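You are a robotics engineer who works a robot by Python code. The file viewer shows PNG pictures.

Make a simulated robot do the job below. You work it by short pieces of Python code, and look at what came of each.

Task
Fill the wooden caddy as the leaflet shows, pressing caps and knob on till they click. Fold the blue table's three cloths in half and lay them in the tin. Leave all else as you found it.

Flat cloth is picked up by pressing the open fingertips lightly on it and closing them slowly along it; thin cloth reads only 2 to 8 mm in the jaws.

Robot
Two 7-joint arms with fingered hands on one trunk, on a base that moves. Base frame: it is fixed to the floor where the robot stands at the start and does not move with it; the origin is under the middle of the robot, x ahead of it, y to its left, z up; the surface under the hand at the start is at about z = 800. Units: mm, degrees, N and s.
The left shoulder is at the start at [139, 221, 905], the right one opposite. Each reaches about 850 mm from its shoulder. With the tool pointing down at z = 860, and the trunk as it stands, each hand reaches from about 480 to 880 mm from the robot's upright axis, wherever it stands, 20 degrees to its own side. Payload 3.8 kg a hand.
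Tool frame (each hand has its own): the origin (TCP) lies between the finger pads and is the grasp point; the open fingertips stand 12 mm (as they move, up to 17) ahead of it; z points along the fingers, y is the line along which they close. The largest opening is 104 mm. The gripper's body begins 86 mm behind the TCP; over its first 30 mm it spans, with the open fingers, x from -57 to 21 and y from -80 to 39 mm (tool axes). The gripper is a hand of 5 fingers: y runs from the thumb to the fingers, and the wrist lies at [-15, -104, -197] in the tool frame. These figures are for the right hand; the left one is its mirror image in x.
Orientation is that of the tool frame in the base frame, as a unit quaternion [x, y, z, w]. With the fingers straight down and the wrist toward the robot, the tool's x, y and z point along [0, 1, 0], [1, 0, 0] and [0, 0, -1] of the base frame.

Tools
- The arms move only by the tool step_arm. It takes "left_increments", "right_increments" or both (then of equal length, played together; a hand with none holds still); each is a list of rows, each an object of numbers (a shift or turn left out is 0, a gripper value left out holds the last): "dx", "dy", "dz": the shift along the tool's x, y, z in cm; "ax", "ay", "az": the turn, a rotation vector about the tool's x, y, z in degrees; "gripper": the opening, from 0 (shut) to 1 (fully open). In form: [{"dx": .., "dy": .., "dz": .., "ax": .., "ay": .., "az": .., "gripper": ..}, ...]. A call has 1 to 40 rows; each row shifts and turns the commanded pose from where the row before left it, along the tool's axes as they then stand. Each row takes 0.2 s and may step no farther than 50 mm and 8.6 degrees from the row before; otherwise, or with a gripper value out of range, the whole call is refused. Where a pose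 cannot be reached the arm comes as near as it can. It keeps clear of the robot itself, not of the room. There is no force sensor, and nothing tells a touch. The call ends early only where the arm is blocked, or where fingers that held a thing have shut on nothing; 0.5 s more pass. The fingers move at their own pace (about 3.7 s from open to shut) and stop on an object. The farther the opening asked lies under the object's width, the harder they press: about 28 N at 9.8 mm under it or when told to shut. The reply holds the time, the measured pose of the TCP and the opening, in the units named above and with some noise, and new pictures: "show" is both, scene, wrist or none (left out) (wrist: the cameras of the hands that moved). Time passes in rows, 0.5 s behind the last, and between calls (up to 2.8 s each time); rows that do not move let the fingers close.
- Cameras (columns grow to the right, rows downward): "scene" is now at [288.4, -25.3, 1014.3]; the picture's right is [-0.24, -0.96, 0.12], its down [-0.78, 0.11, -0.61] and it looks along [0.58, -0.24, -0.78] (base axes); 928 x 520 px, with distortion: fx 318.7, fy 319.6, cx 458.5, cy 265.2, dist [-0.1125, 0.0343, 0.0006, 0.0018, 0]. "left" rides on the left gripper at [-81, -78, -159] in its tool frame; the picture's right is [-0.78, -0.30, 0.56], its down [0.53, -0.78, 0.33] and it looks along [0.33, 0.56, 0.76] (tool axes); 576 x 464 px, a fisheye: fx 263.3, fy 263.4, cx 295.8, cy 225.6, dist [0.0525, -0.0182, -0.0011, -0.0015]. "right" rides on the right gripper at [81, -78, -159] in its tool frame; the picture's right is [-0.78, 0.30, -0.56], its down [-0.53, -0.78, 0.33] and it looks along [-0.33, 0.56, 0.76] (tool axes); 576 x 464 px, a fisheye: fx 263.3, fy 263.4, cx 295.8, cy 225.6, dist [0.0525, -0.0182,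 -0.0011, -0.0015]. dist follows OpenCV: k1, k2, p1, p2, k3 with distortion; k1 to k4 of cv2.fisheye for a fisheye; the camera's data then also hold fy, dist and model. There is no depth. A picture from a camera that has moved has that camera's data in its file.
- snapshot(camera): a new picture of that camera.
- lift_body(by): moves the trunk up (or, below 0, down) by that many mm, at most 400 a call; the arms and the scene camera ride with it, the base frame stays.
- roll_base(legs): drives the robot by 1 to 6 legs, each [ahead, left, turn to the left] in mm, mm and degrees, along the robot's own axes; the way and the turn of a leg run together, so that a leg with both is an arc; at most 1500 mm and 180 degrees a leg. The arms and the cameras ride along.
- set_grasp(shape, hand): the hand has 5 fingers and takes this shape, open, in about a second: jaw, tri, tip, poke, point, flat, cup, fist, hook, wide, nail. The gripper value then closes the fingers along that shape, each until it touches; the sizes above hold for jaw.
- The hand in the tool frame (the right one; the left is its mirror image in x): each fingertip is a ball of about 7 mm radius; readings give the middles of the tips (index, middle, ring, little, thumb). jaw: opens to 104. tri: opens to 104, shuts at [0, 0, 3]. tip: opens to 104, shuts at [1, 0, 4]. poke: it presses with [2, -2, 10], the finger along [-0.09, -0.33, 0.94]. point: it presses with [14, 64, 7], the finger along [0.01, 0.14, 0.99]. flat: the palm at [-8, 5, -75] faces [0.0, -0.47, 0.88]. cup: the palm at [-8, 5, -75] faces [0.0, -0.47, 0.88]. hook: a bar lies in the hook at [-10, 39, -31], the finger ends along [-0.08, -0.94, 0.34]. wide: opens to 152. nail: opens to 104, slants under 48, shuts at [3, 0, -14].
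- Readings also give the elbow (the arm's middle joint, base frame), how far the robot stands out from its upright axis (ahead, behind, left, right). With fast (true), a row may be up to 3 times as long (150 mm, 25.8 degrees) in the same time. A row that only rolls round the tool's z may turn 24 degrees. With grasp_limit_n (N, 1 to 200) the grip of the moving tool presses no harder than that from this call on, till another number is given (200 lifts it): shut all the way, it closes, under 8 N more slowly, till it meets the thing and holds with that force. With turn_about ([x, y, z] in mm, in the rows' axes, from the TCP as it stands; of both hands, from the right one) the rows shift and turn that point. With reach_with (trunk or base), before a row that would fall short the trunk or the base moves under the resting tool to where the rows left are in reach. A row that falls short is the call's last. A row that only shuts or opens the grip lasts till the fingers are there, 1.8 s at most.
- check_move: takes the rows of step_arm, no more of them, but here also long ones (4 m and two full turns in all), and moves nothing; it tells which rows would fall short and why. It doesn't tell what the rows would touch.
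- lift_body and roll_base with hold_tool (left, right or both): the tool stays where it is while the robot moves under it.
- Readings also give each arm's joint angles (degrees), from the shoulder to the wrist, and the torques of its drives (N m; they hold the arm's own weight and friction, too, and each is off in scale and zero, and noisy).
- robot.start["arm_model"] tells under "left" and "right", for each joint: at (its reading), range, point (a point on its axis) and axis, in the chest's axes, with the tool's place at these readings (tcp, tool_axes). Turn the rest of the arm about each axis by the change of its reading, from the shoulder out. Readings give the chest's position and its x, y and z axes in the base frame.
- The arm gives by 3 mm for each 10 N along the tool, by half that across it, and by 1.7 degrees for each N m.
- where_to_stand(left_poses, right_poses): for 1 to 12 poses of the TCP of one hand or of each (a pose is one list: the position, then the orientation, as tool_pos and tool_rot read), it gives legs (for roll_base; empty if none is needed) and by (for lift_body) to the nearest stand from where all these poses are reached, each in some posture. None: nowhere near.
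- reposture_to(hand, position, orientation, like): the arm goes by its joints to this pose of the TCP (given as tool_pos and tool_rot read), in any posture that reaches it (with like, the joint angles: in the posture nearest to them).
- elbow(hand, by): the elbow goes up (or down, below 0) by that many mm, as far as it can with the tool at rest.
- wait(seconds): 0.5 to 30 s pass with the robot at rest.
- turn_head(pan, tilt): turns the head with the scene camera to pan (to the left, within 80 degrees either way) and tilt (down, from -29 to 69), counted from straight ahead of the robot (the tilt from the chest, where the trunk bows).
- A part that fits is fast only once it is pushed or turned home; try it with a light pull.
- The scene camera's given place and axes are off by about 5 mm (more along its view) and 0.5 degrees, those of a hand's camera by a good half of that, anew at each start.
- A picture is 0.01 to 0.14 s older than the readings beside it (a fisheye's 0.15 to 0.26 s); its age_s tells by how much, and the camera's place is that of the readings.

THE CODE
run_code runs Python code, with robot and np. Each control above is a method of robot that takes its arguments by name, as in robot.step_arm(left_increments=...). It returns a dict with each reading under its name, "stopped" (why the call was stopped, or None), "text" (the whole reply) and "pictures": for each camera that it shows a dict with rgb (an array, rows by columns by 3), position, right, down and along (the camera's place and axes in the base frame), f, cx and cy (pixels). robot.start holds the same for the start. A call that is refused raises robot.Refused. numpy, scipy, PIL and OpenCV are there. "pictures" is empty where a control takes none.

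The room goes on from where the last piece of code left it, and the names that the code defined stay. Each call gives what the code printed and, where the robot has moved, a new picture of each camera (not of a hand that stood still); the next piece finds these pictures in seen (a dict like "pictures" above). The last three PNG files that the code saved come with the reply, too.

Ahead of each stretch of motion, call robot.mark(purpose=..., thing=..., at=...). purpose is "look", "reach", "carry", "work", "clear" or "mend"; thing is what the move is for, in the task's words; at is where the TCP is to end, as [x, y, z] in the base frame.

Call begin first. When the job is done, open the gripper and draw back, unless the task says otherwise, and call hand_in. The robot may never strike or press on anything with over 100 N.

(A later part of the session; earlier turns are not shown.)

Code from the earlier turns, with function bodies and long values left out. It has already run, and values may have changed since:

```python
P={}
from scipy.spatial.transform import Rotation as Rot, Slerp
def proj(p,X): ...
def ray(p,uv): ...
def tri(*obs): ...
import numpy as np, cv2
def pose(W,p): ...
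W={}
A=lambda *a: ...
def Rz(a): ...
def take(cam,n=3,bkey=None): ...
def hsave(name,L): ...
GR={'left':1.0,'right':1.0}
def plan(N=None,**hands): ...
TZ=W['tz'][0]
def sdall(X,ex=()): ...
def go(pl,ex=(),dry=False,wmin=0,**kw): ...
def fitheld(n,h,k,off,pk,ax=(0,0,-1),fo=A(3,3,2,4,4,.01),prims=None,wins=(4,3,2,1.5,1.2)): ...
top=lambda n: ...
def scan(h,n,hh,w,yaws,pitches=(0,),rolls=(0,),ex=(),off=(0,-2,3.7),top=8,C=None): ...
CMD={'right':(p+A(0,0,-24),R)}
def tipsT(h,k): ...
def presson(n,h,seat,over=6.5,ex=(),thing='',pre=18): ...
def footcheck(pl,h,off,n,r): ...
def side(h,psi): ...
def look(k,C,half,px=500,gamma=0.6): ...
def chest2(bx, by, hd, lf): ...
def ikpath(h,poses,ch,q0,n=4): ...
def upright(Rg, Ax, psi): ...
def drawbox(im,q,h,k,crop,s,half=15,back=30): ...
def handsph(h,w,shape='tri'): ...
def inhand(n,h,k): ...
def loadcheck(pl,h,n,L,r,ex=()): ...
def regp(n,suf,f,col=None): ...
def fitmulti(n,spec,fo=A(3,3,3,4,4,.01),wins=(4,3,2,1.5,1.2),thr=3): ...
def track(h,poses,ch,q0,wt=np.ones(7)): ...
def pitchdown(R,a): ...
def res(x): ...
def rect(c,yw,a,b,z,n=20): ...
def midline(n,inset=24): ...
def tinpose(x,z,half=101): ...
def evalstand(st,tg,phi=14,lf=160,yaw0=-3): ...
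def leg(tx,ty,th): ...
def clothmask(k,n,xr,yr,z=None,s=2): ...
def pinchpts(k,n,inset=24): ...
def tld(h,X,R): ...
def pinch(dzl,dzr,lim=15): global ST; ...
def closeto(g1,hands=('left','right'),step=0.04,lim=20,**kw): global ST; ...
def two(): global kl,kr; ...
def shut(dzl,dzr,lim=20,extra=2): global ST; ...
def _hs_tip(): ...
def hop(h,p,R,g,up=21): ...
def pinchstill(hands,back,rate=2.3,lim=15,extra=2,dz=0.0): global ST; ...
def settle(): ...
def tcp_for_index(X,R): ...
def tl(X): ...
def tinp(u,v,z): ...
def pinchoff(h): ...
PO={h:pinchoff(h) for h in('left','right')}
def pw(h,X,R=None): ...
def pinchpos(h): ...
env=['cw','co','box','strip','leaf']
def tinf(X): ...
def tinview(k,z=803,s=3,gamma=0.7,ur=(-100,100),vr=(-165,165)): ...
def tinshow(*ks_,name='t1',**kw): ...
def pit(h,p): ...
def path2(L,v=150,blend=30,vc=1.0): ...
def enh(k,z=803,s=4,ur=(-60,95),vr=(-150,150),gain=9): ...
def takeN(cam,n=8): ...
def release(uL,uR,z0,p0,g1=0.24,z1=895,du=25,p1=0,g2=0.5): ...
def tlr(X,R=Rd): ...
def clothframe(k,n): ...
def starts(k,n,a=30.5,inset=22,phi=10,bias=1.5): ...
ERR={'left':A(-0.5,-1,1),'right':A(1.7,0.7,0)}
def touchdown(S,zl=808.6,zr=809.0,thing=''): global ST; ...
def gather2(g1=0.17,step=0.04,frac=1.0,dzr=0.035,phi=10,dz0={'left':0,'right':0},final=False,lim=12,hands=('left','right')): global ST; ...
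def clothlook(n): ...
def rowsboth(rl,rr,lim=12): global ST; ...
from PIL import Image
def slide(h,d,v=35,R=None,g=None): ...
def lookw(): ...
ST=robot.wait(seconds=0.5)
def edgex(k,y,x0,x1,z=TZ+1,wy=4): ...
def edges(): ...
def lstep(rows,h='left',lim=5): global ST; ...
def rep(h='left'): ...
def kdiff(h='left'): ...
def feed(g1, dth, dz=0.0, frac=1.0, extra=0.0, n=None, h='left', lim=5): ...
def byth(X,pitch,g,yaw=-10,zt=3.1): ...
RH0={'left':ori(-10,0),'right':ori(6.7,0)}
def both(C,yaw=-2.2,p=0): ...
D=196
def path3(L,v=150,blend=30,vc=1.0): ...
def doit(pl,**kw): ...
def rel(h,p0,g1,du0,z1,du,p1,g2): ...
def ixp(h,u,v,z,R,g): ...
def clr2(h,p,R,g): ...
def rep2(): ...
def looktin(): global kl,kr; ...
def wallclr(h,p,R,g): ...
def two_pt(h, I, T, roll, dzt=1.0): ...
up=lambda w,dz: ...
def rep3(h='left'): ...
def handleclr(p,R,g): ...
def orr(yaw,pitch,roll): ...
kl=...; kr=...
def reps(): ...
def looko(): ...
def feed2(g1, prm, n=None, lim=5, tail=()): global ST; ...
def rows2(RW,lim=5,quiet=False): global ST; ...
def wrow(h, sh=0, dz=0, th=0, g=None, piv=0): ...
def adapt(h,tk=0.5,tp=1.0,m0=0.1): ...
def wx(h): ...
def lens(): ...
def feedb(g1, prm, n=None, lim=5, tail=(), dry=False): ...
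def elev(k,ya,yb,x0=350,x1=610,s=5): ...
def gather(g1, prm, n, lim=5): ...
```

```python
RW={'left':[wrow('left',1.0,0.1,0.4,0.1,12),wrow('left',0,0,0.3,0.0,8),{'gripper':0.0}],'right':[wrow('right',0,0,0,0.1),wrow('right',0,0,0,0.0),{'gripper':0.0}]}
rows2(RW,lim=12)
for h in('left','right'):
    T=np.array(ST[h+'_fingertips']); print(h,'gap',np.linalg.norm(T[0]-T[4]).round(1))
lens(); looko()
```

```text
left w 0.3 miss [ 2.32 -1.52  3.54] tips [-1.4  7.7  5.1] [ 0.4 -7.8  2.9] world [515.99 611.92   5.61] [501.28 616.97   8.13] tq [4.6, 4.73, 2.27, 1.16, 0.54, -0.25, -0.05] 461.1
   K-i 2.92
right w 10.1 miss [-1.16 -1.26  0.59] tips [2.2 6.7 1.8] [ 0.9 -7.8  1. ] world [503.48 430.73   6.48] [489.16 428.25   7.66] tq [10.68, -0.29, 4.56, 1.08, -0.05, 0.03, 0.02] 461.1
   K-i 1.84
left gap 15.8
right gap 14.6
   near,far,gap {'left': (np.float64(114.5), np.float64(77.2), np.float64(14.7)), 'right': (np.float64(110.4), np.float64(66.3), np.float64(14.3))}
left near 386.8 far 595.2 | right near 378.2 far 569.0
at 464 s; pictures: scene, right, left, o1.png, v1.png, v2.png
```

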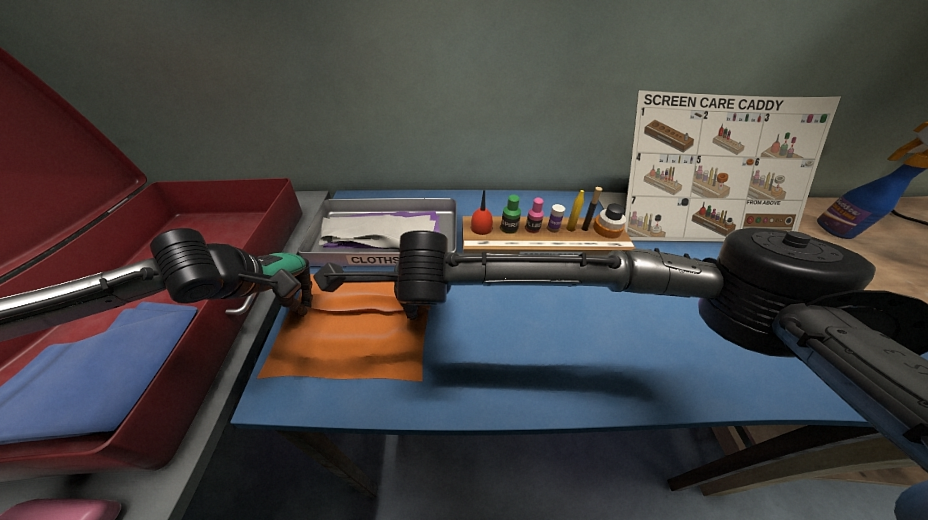

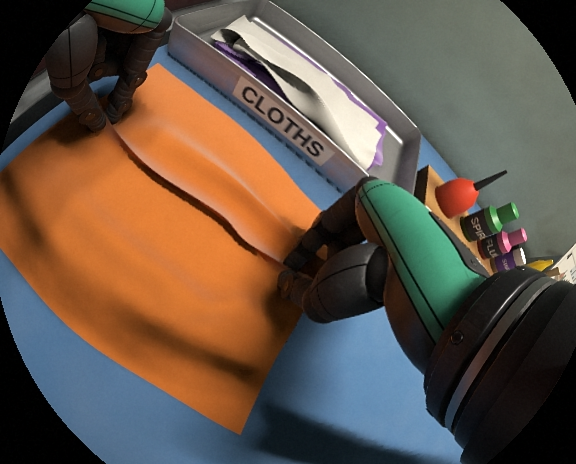

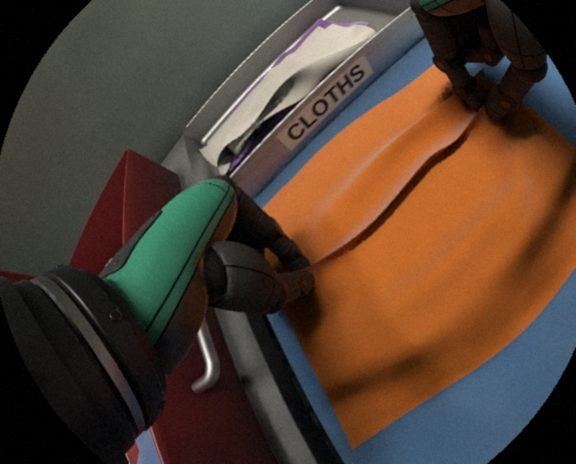

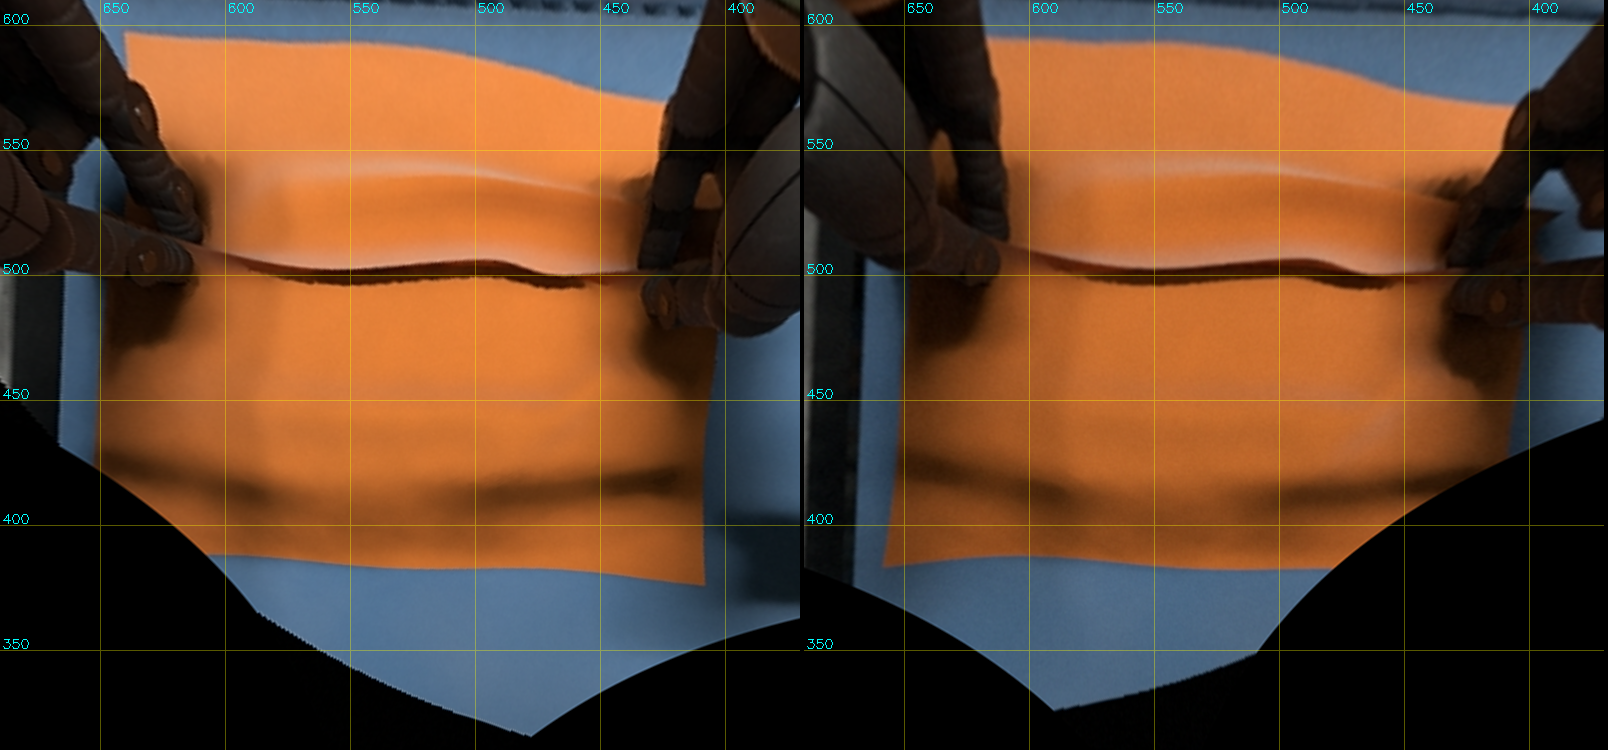

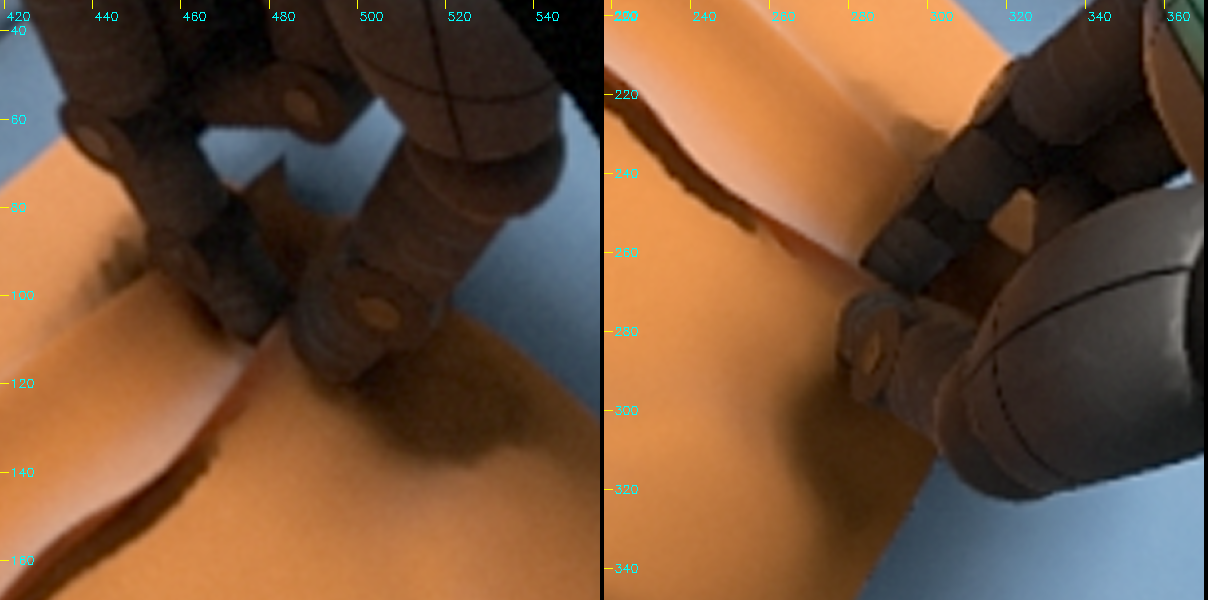

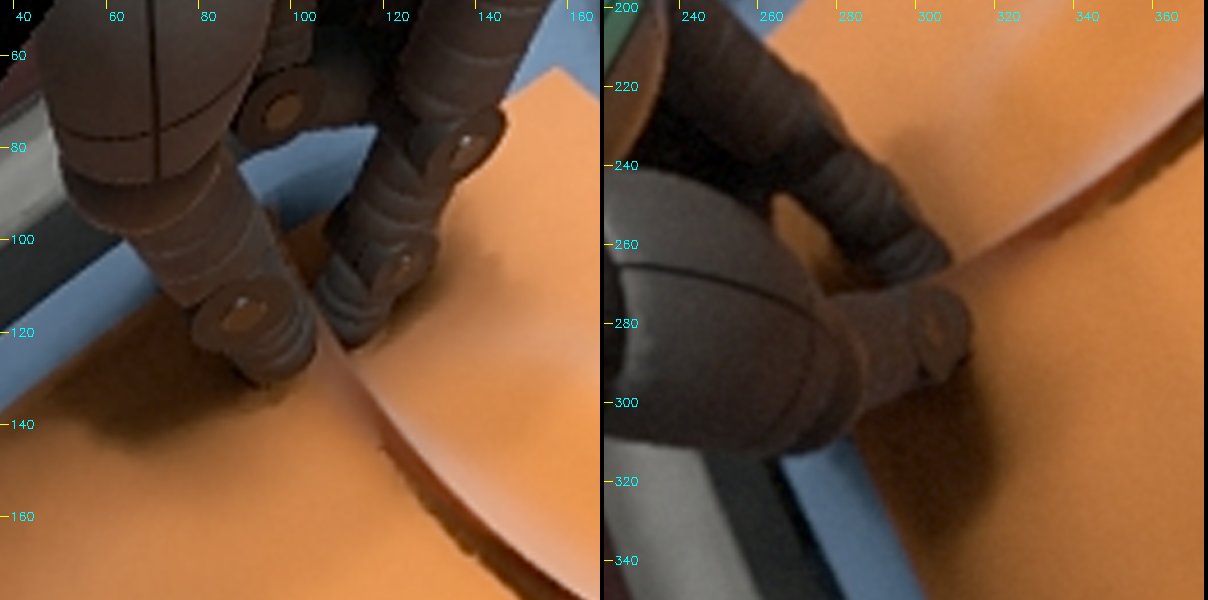

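```python
env_keys=list(env.keys()) if isinstance(env,dict) else None
print(type(env),env_keys)
if isinstance(env,dict) and 'co' in env: env.pop('co')
pL,RL=CMD['left']; pR,RR=CMD['right']
for dz in(0,15,30,45,70,100): print(dz,handleclr(pL+ERR['left']+A(2,-2,dz),RL,0.0))
robot.mark(purpose='carry',thing='orange cloth',at=list((pL+A(2,-2,40)).round(0)))
pl=plan(left=dict(wps=[(pL+A(2,-2,40),RL,0.0)],v=45,start=CMD['left']),right=dict(wps=[(pR+A(4,0,38),RR,0.0)],v=45,start=CMD['right']))
doit(pl)
def gaps():
    for h in('left','right'):
        T=np.array(ST[h+'_fingertips']); print(h,'gap',np.linalg.norm(T[0]-T[4]).round(1),'w',ST[h+'_width'],T[0],T[4])
gaps()
```

```text
<class 'list'> None
0 (20.1, 'little')
15 (23.5, 'little')
30 (31.9, 'little')
45 (43.2, 'little')
70 (60.9, 'thumb')
100 (74.3, 'thumb')
  left 7 rows; near: {}
  right 7 rows; near: {}
  hand-hand (68, 6)
  left miss [ 0.32 -0.52 -0.66] [-0.13  0.22 -0.11]
  right miss [-0.46 -0.56 -0.61] [-0.25 -0.27  0.3 ]
  left [509.2 617.1 847.7] w 0.0 q [79.5, 79.2, -77.9, 125.3, 57.0, -57.8, 43.1] elb [174.9, 873.9, 1080.1]
  right [497.8 427.  845.6] w 9.4 q [89.8, 20.6, -89.2, 107.5, 44.9, -81.5, 84.0] elb [343.2, 67.9, 1051.0]
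  t 466.5 stopped None chest [36.8, 376.4, 1112.4]
left gap 14.7 w 0.0 [-1.8  7.6  5.1] [-0.2 -7.   4.2]
right gap 14.6 w 9.4 [2.5 6.3 2.4] [-0.6 -7.9  1.7]
at 467 s; pictures: scene, right, left
```

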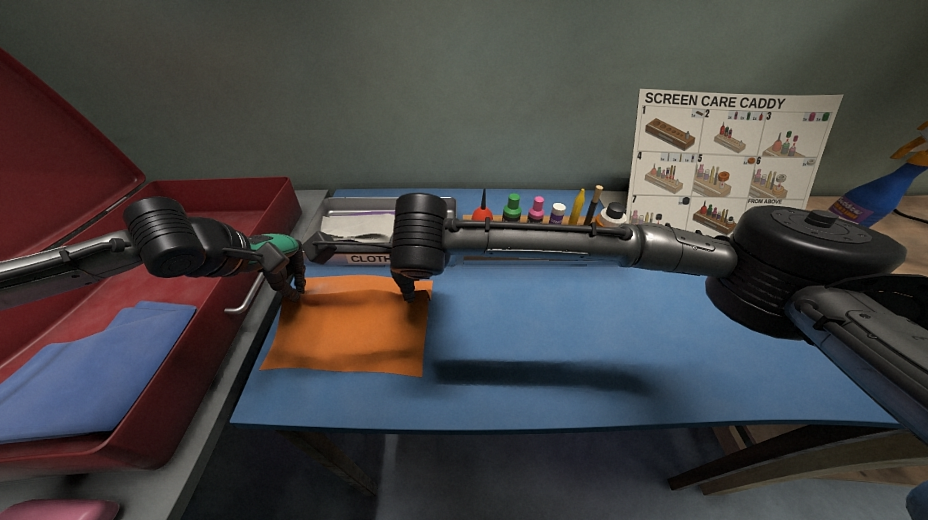

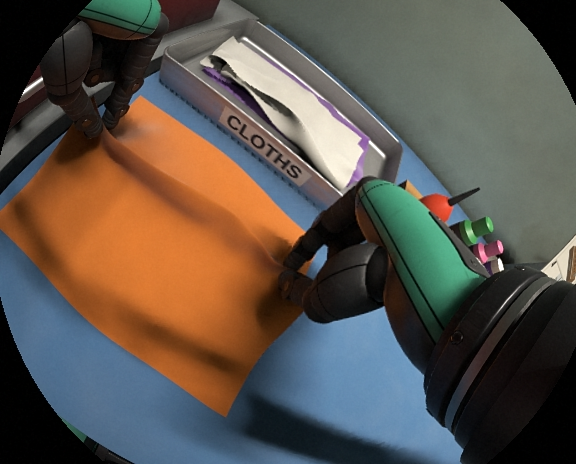

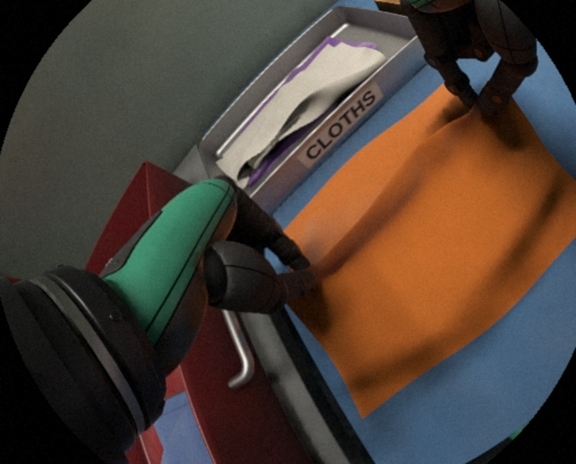

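```python
print([e[0] if isinstance(e,(tuple,list)) else e for e in env])
print('ERR',ERR,'PO',PO,'D',D)
for h in('left','right'):
    print(h,'RH0',Rot.from_matrix(RH0[h]).as_euler('ZYX',degrees=True),'now',Rot.from_matrix(CMD[h][1]).as_euler('ZYX',degrees=True)); print(RH0[h].round(3)); print(CMD[h][1].round(3))
```

```text
['co', 'box', 'strip', 'leaf']
ERR {'left': array([ 0. , -1.3,  1. ]), 'right': array([ 0.9,  2.2, -0.2])} PO {'left': array([-1.35,  1.35,  2.5 ]), 'right': array([0.45, 0.4 , 1.6 ])} D 196
left RH0 [ 80.   0. 180.] now [  77.03   -1.5  -178.89]
[[ 0.17  0.98  0.  ]
 [ 0.98 -0.17  0.  ]
 [ 0.    0.   -1.  ]]
[[ 0.22  0.97 -0.01]
 [ 0.97 -0.22  0.03]
 [ 0.03 -0.02 -1.  ]]
right RH0 [ 96.7   0.  180. ] now [  94.    -4.  -177.7]
[[-0.12  0.99  0.  ]
 [ 0.99  0.12  0.  ]
 [ 0.    0.   -1.  ]]
[[-0.07  1.   -0.04]
 [ 0.99  0.07  0.07]
 [ 0.07 -0.04 -1.  ]]
at 467 s; pictures: none, as the robot has not moved
```

```python
env[:]=[e for e in env if (e[0] if isinstance(e,(tuple,list)) else e)!='co']
for h in('left','right'): PO[h]=pinchoff(h)
pp={h:pinchpos(h) for h in('left','right')}; print(pp,np.linalg.norm(pp['left']-pp['right']),[((pp[h]-tinp(0,0,0))@Rz(-2.2)).round(1) for h in pp])
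ERR['left']=A(0.5,-1.8,1.7); ERR['right']=A(1.1,1.8,0); D=185.0
L=[(-180,930,4,-182,930,4),(-115,988,12,-115,988,12),(66,985,24,66,985,24)]
pl=path3(L,v=150,blend=40,vc=-1)
print(go(pl,ex=('table',),dry=True))
print([handleclr(p+ERR['left'],R,0.0)[0] for p,R,g in pl['left'][1][:8]])
print([p.round(0) for p,R,g in pl['left'][1][::3]])
```

```text
{'left': array([509.17, 613.36, 841.34]), 'right': array([500.57, 429.32, 842.35])} 184.2524410751084 [array([-194.8,  107. ,  841.3]), array([-196.3,  -77.3,  842.3])]
  left 15 rows; near: {}
  right 15 rows; near: {}
  hand-hand (62, 14)
True
[44.6, 58.9, 74.5, 91.8, 109.0, 123.4, 134.9, 143.9]
[array([510., 617., 854.]), array([523., 605., 921.]), array([579., 600., 982.]), array([662., 596., 992.]), array([744., 593., 990.])]
at 468 s; pictures: scene
```

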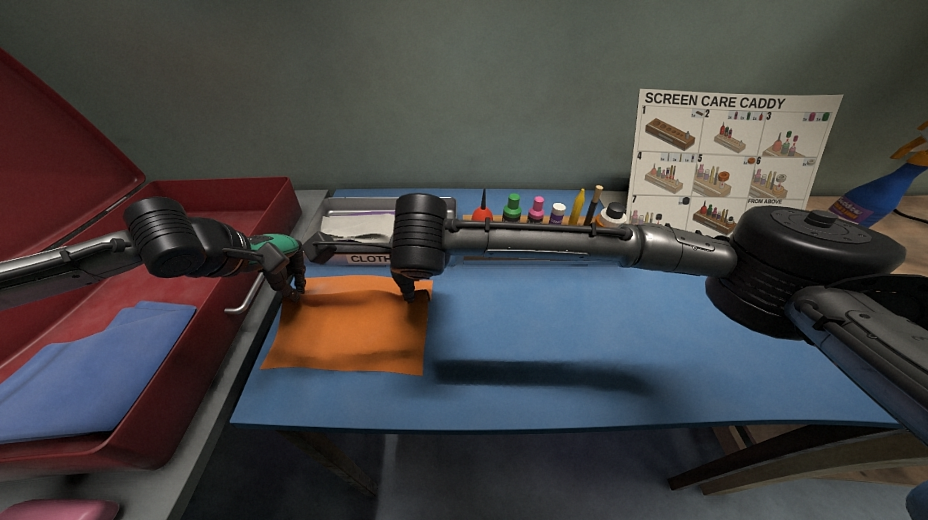

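```python
robot.mark(purpose='carry',thing='orange cloth',at=[769,590,990])
doit(pl); gaps(); settle()
kr=take('right'); kl=take('left'); ks=take('scene')
W['e_'+kr]=W['e_R273'].copy(); W['e_'+kl]=W['e_L274'].copy(); W['e_'+ks]=W['e_S267'].copy()
print(kr,kl,ks)
hsave('h1',[cv2.resize(P[k]['rgb'],None,fx=1.6,fy=1.6,interpolation=cv2.INTER_CUBIC) for k in(kr,kl)])
hsave('h2',[cv2.resize(P[ks]['rgb'][100:300,260:520],None,fx=4,fy=4,interpolation=cv2.INTER_CUBIC)])
```

```text
left 15 rows; near: {}
  right 15 rows; near: {}
  hand-hand (62, 14)
  left miss [ 0.9   0.76 -1.42] [-0.04 -0.02  0.04]
  right miss [-1.33  0.43 -0.11] [-0.48  0.03  0.08]
  left [766.4 593.2 988.4] w 0.0 q [91.2, 47.5, -72.3, 80.5, 49.6, -45.9, 33.4] elb [308.0, 784.0, 1079.0]
  right [756.6 401.7 986.8] w 8.4 q [100.7, 7.0, -85.9, 61.7, 36.5, -56.9, 58.8] elb [359.8, 136.0, 1107.9]
  t 471.1 stopped None chest [36.4, 376.4, 1113.3]
left gap 14.7 w 0.0 [-1.8  7.6  5.1] [-0.2 -7.   4.2]
right gap 14.7 w 8.4 [2.5 6.3 2.4] [-1.  -8.   2.1]
R336 L337 S338
at 473 s; pictures: scene, right, left, h1.png, h2.png
```

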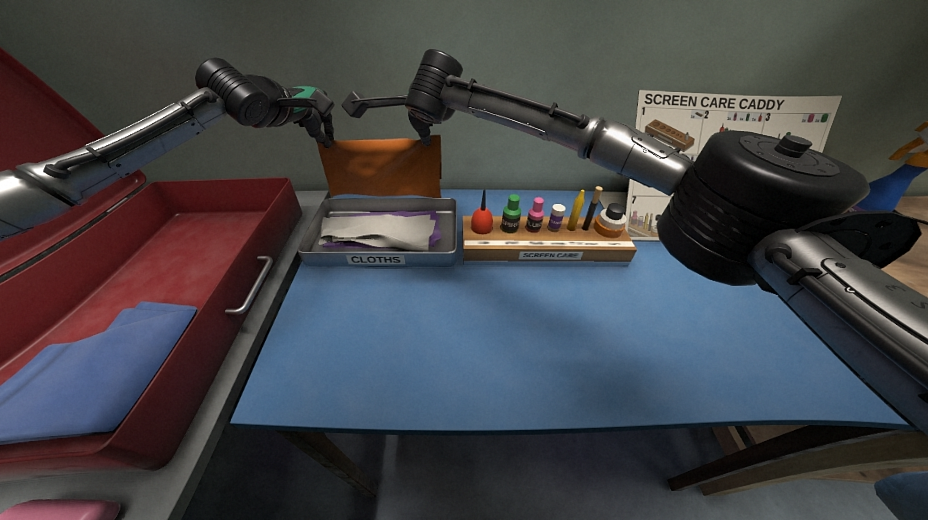

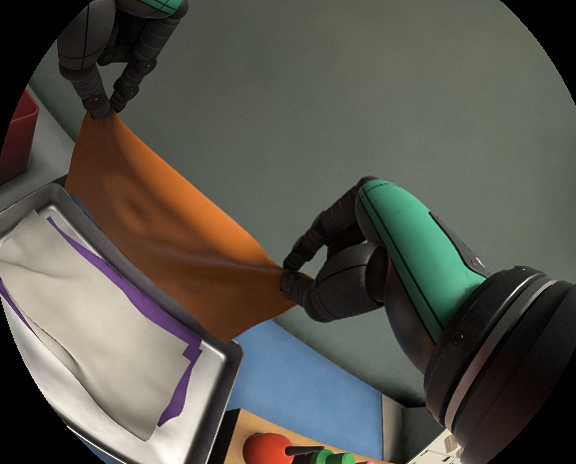

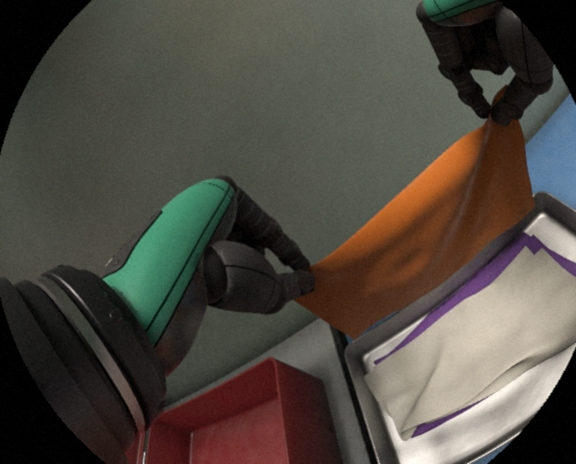

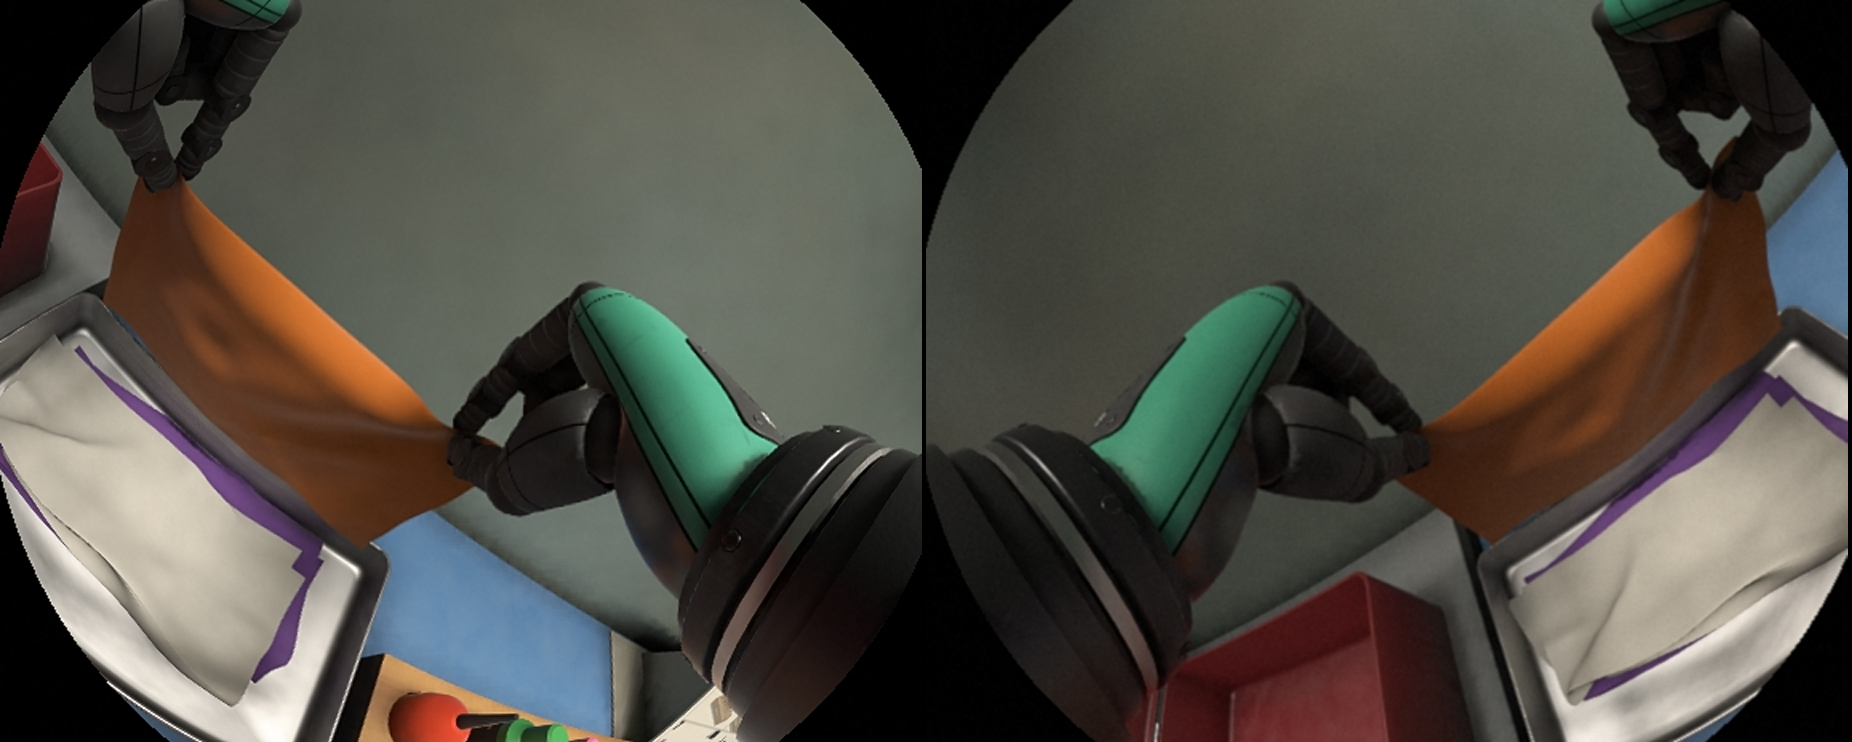

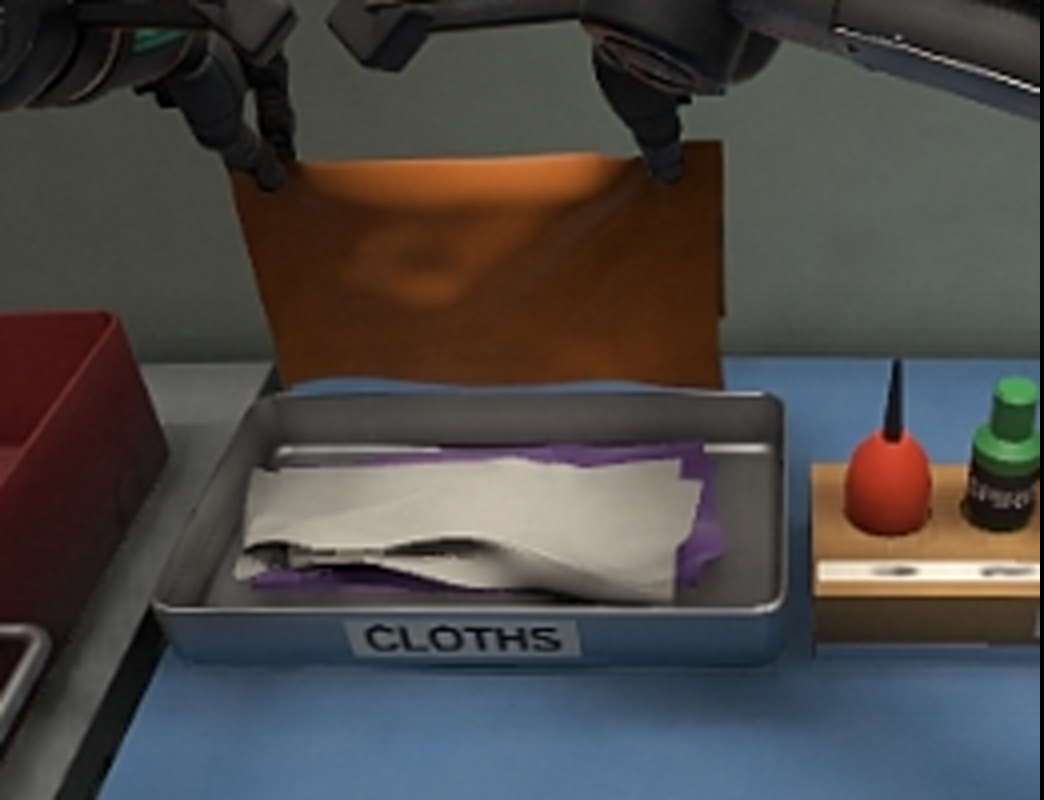

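```python
def crop(k,u,v,hw=20,s=10):
    im=P[k]['rgb'][v-hw:v+hw,u-hw:u+hw]; im=(255*(im/255.)**0.6).astype(np.uint8); im=cv2.resize(im,None,fx=s,fy=s,interpolation=cv2.INTER_CUBIC)
    for t in range(0,2*hw,10):
        cv2.putText(im,str(u-hw+t),(t*s+s//2,10),0,0.35,(0,255,255),1); cv2.putText(im,str(v-hw+t),(0,t*s+s//2+4),0,0.35,(0,255,0),1)
        cv2.line(im,(t*s+s//2,12),(t*s+s//2,18),(0,255,255),1); cv2.line(im,(25,t*s+s//2),(31,t*s+s//2),(0,255,0),1)
    return im
Image.fromarray(np.vstack([np.hstack([crop(kr,70,190),crop(kl,360,340),crop(ks,330,190)]),np.hstack([crop(kr,230,340),crop(kl,530,200),crop(ks,440,190)])])).save('c1.png')
```

```text
at 473 s; pictures: c1.png
```

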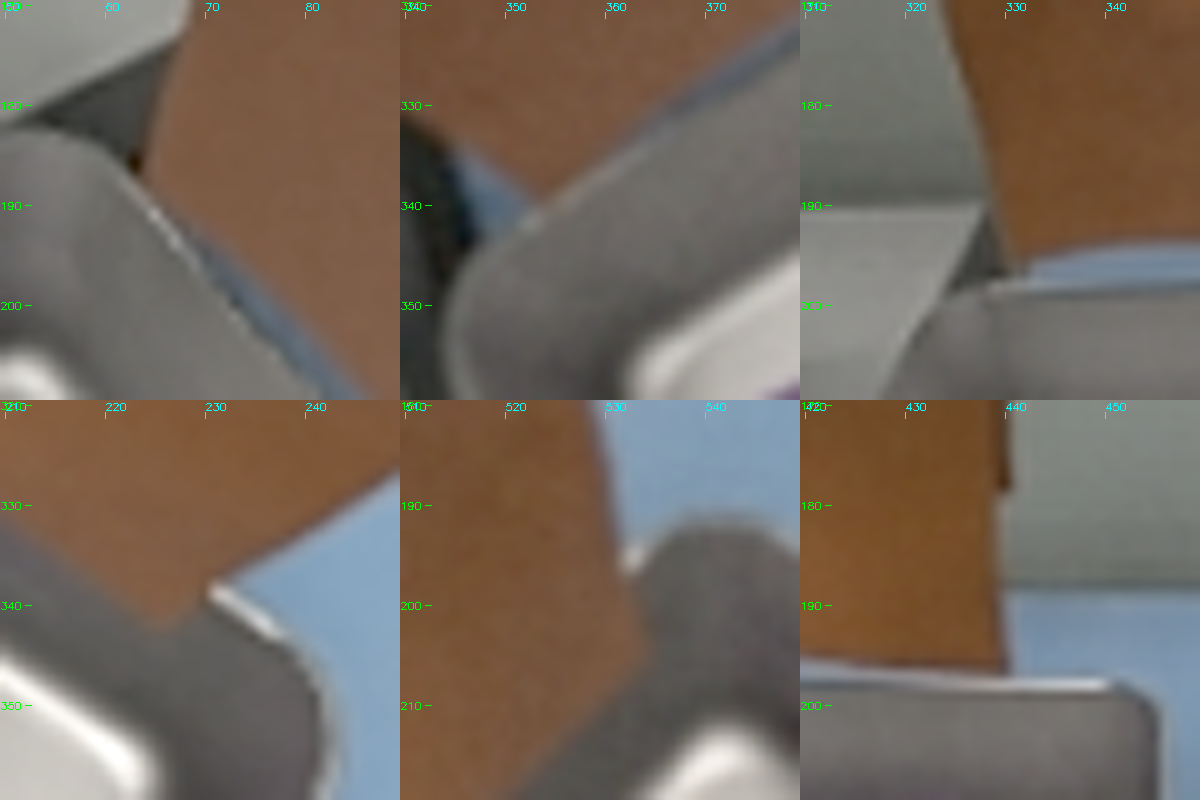

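```python
qr,ql,qs=[pose(W,P[k]) for k in(kr,kl,ks)]
def uvz(X): return ((X-tinp(0,0,0))@Rz(-2.2)).round(1)
for nm,o in dict(nl=[(qr,(63.3,188.5)),(ql,(354.3,340.3)),(qs,(331.3,196))],nr=[(qr,(225.8,342.8)),(ql,(535.3,205.3)),(qs,(440.3,196.8))]).items():
    X,r=tri(*[(a,np.array(b,float)) for a,b in o]); print(nm,uvz(X),r)
for h in('left','right'): print(h,uvz(pinchpos(h)))
d=ray(qs,np.array([440.7,178.6]))[0]; c=qs['position']
for u in(65,70,75,80,85):
    t=(u-uvz(c)[0])/(d@Rz(-2.2))[0]; print('far right',uvz(c+t*d))
d=ray(qs,np.array([440.3,135.2]))[0]
for u in(60,65,70):
    t=(u-uvz(c)[0])/(d@Rz(-2.2))[0]; print('top right',uvz(c+t*d))
tinshow(kr,kl,z=808)
```

```text
nl [ 82.1 128.4 849.1] [[0.2, -0.5], [1.1, -0.4], [-0.5, 0.1]]
nr [  66.4 -118.8  854.5] [[-1.0, 0.1], [-0.0, -1.3], [-0.0, 0.2]]
left [ 66.9  92.3 983.6]
right [ 64.7 -93.1 984.9]
far right [  65.  -121.   900.1]
far right [  70.  -120.8  897.2]
far right [  75.  -120.5  894.3]
far right [  80.  -120.2  891.4]
far right [  85.  -120.   888.5]
top right [  60.  -123.1  994.6]
top right [  65.  -122.8  992.5]
top right [  70.  -122.6  990.4]
at 473 s; pictures: t1.png
```

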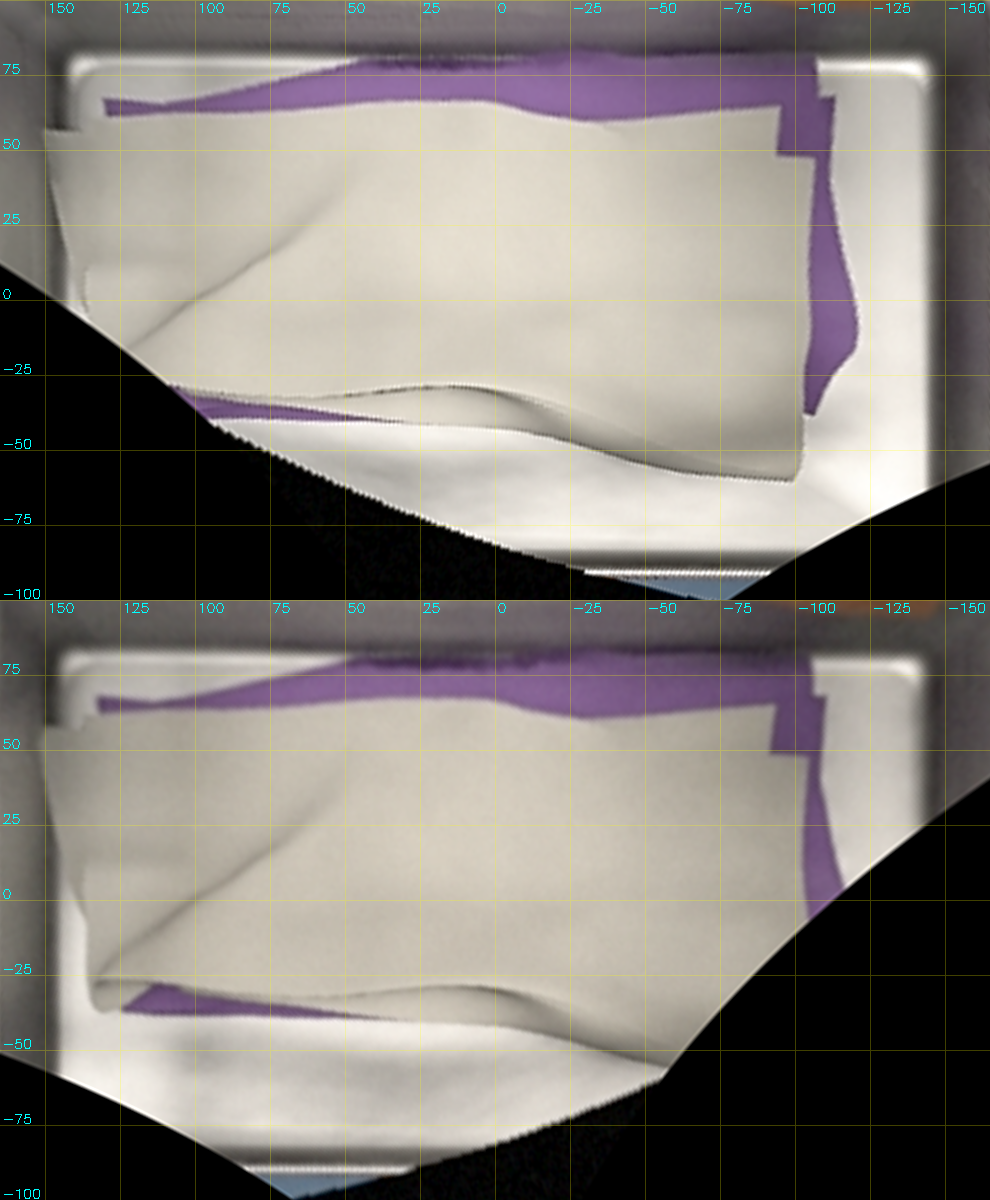

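```python
L=[(68,946,20,76,944,21),(56,935,17,63,932,18),(32,921,14,35,918,15),(52,909,22,56,909,24)]
pl=path3(L,v=70,blend=8,vc=3)
if go(pl,ex=('table',),dry=True):
    robot.mark(purpose='carry',thing='orange cloth',at=[755,592,912])
    doit(pl); gaps(); settle()
    kr=take('right'); kl=take('left'); ks=take('scene')
    W['e_'+kr]=W['e_R273'].copy(); W['e_'+kl]=W['e_L274'].copy(); W['e_'+ks]=W['e_S267'].copy()
    hsave('h1',[cv2.resize((255*(P[k]['rgb']/255.)**0.7).astype(np.uint8),None,fx=1.6,fy=1.6,interpolation=cv2.INTER_CUBIC) for k in(kr,kl)])
    hsave('h2',[cv2.resize((255*(P[ks]['rgb'][140:290,280:480]/255.)**0.7).astype(np.uint8),None,fx=5,fy=5,interpolation=cv2.INTER_CUBIC)])
```

```text
left 11 rows; near: {}
  right 11 rows; near: {}
  hand-hand (62, 10)
  left 11 rows; near: {}
  right 11 rows; near: {}
  hand-hand (62, 10)
  left miss [ 0.01  0.66 -0.83] [0.07 0.29 0.1 ]
  right miss [-1.9   0.83  0.79] [-0.32  0.04  0.11]
  left [751.9 597.6 913.1] w 0.0 q [85.1, 49.7, -75.0, 82.9, 44.6, -41.4, 38.8] elb [297.1, 792.0, 1055.0]
  right [746.2 406.5 911.7] w 5.2 q [94.4, 7.5, -89.5, 64.0, 28.6, -54.6, 66.8] elb [358.0, 134.1, 1073.1]
  t 480.0 stopped None chest [36.9, 376.2, 1112.5]
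left gap 14.7 w 0.0 [-1.8  7.6  5.1] [-0.2 -7.   4.2]
right gap 14.9 w 5.2 [1.9 5.  3.5] [-2.3 -9.2  2.1]
at 480 s; pictures: scene, right, left, h1.png, h2.png
```

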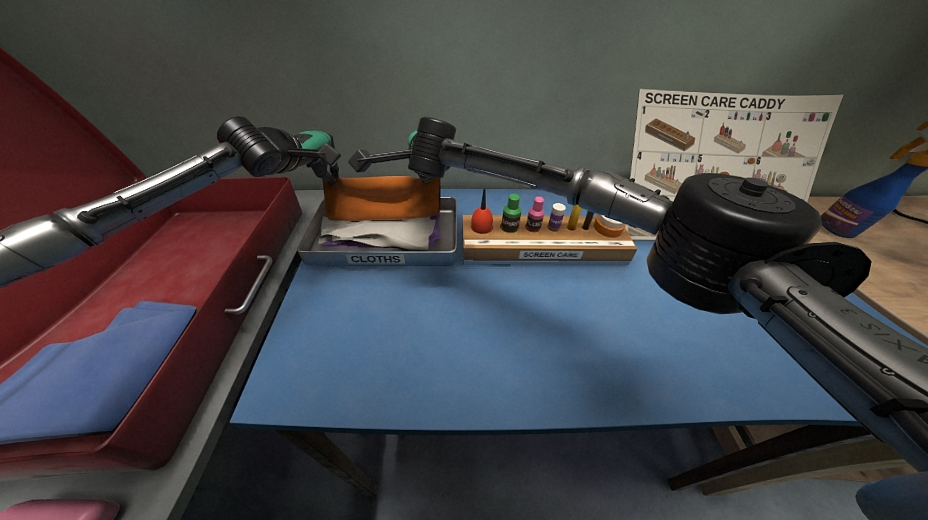

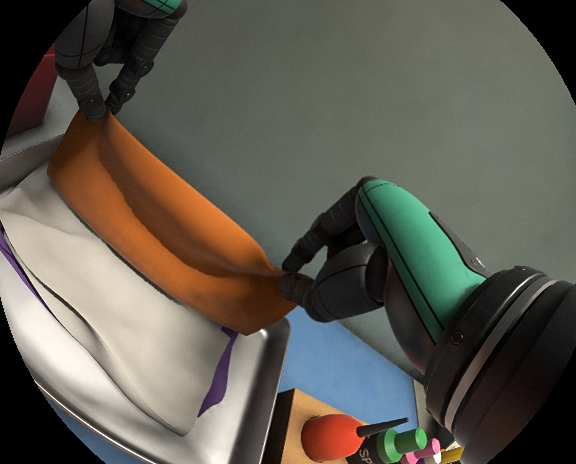

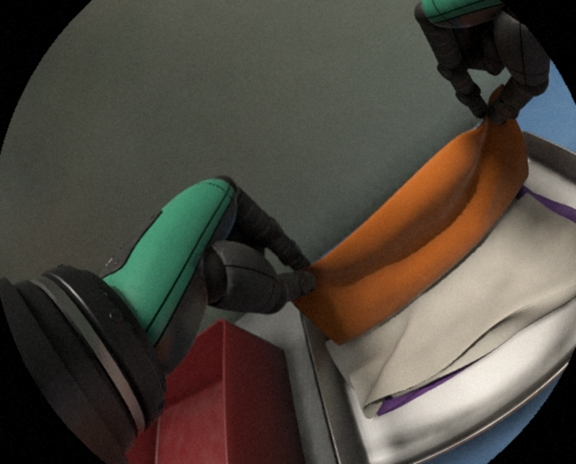

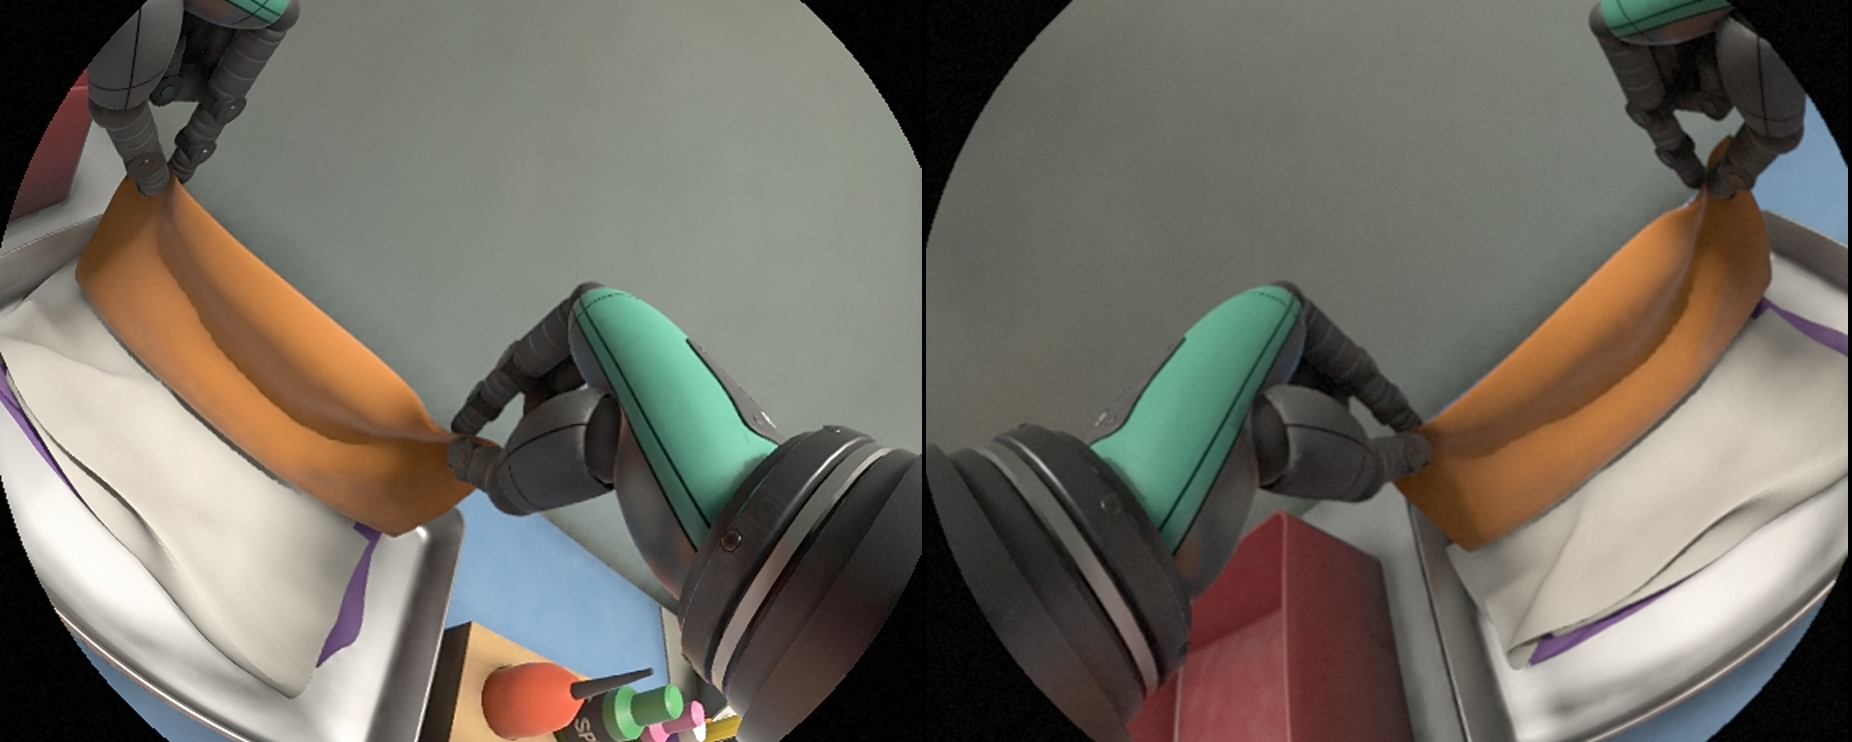

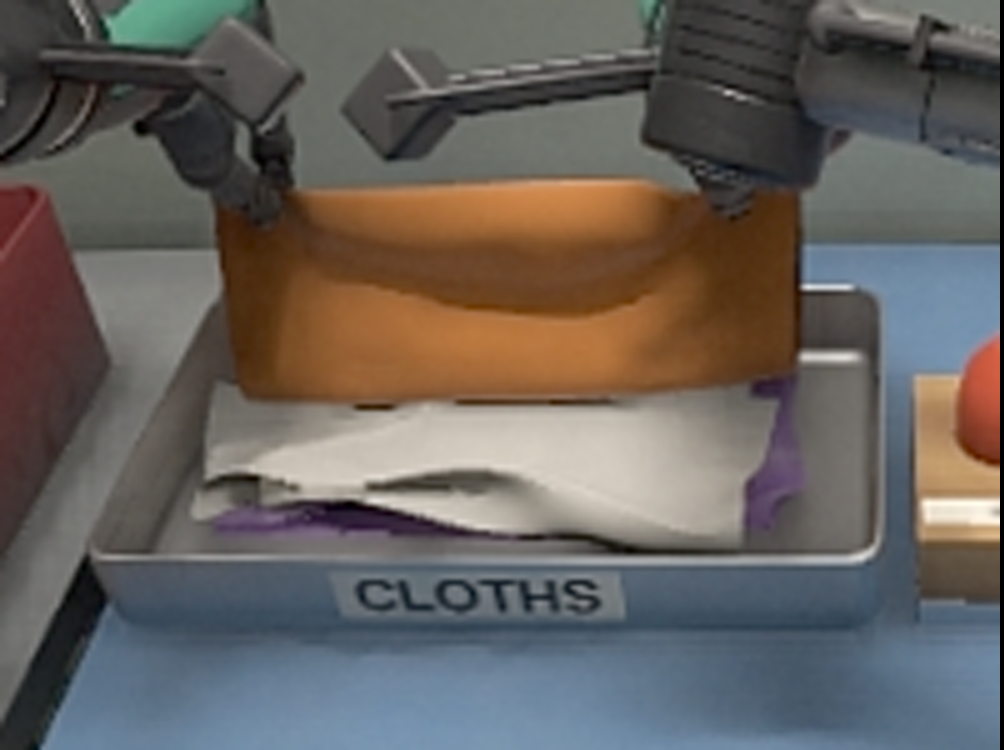

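```python
Image.fromarray(np.vstack([np.hstack([crop(kr,55,170,30,7),crop(kl,340,335,30,7),crop(ks,330,210,30,7)]),np.hstack([crop(kr,245,325,30,7),crop(kl,520,175,30,7),crop(ks,435,210,30,7)])])).save('c1.png')
qr,ql,qs=[pose(W,P[k]) for k in(kr,kl,ks)]
for nm,o in dict(nl=[(qr,(47.5,173)),(ql,(338,344)),(qs,(328.3,219))],nr=[(qr,(247,334.5)),(ql,(528,176)),(qs,(439,214))]).items():
    X,r=tri(*[(a,np.array(b,float)) for a,b in o]); print(nm,uvz(X),r)
for h in('left','right'): print(h,uvz(pinchpos(h)))
```

```text
nl [ 44.3 134.2 812.1] [[0.7, -0.9], [1.8, -0.1], [-0.7, 0.0]]
nr [  53.1 -115.8  817.7] [[-1.6, 0.2], [-0.0, -1.1], [0.2, -0.2]]
left [ 52.   96.1 908.1]
right [ 54.1 -88.7 909.8]
at 480 s; pictures: c1.png
```

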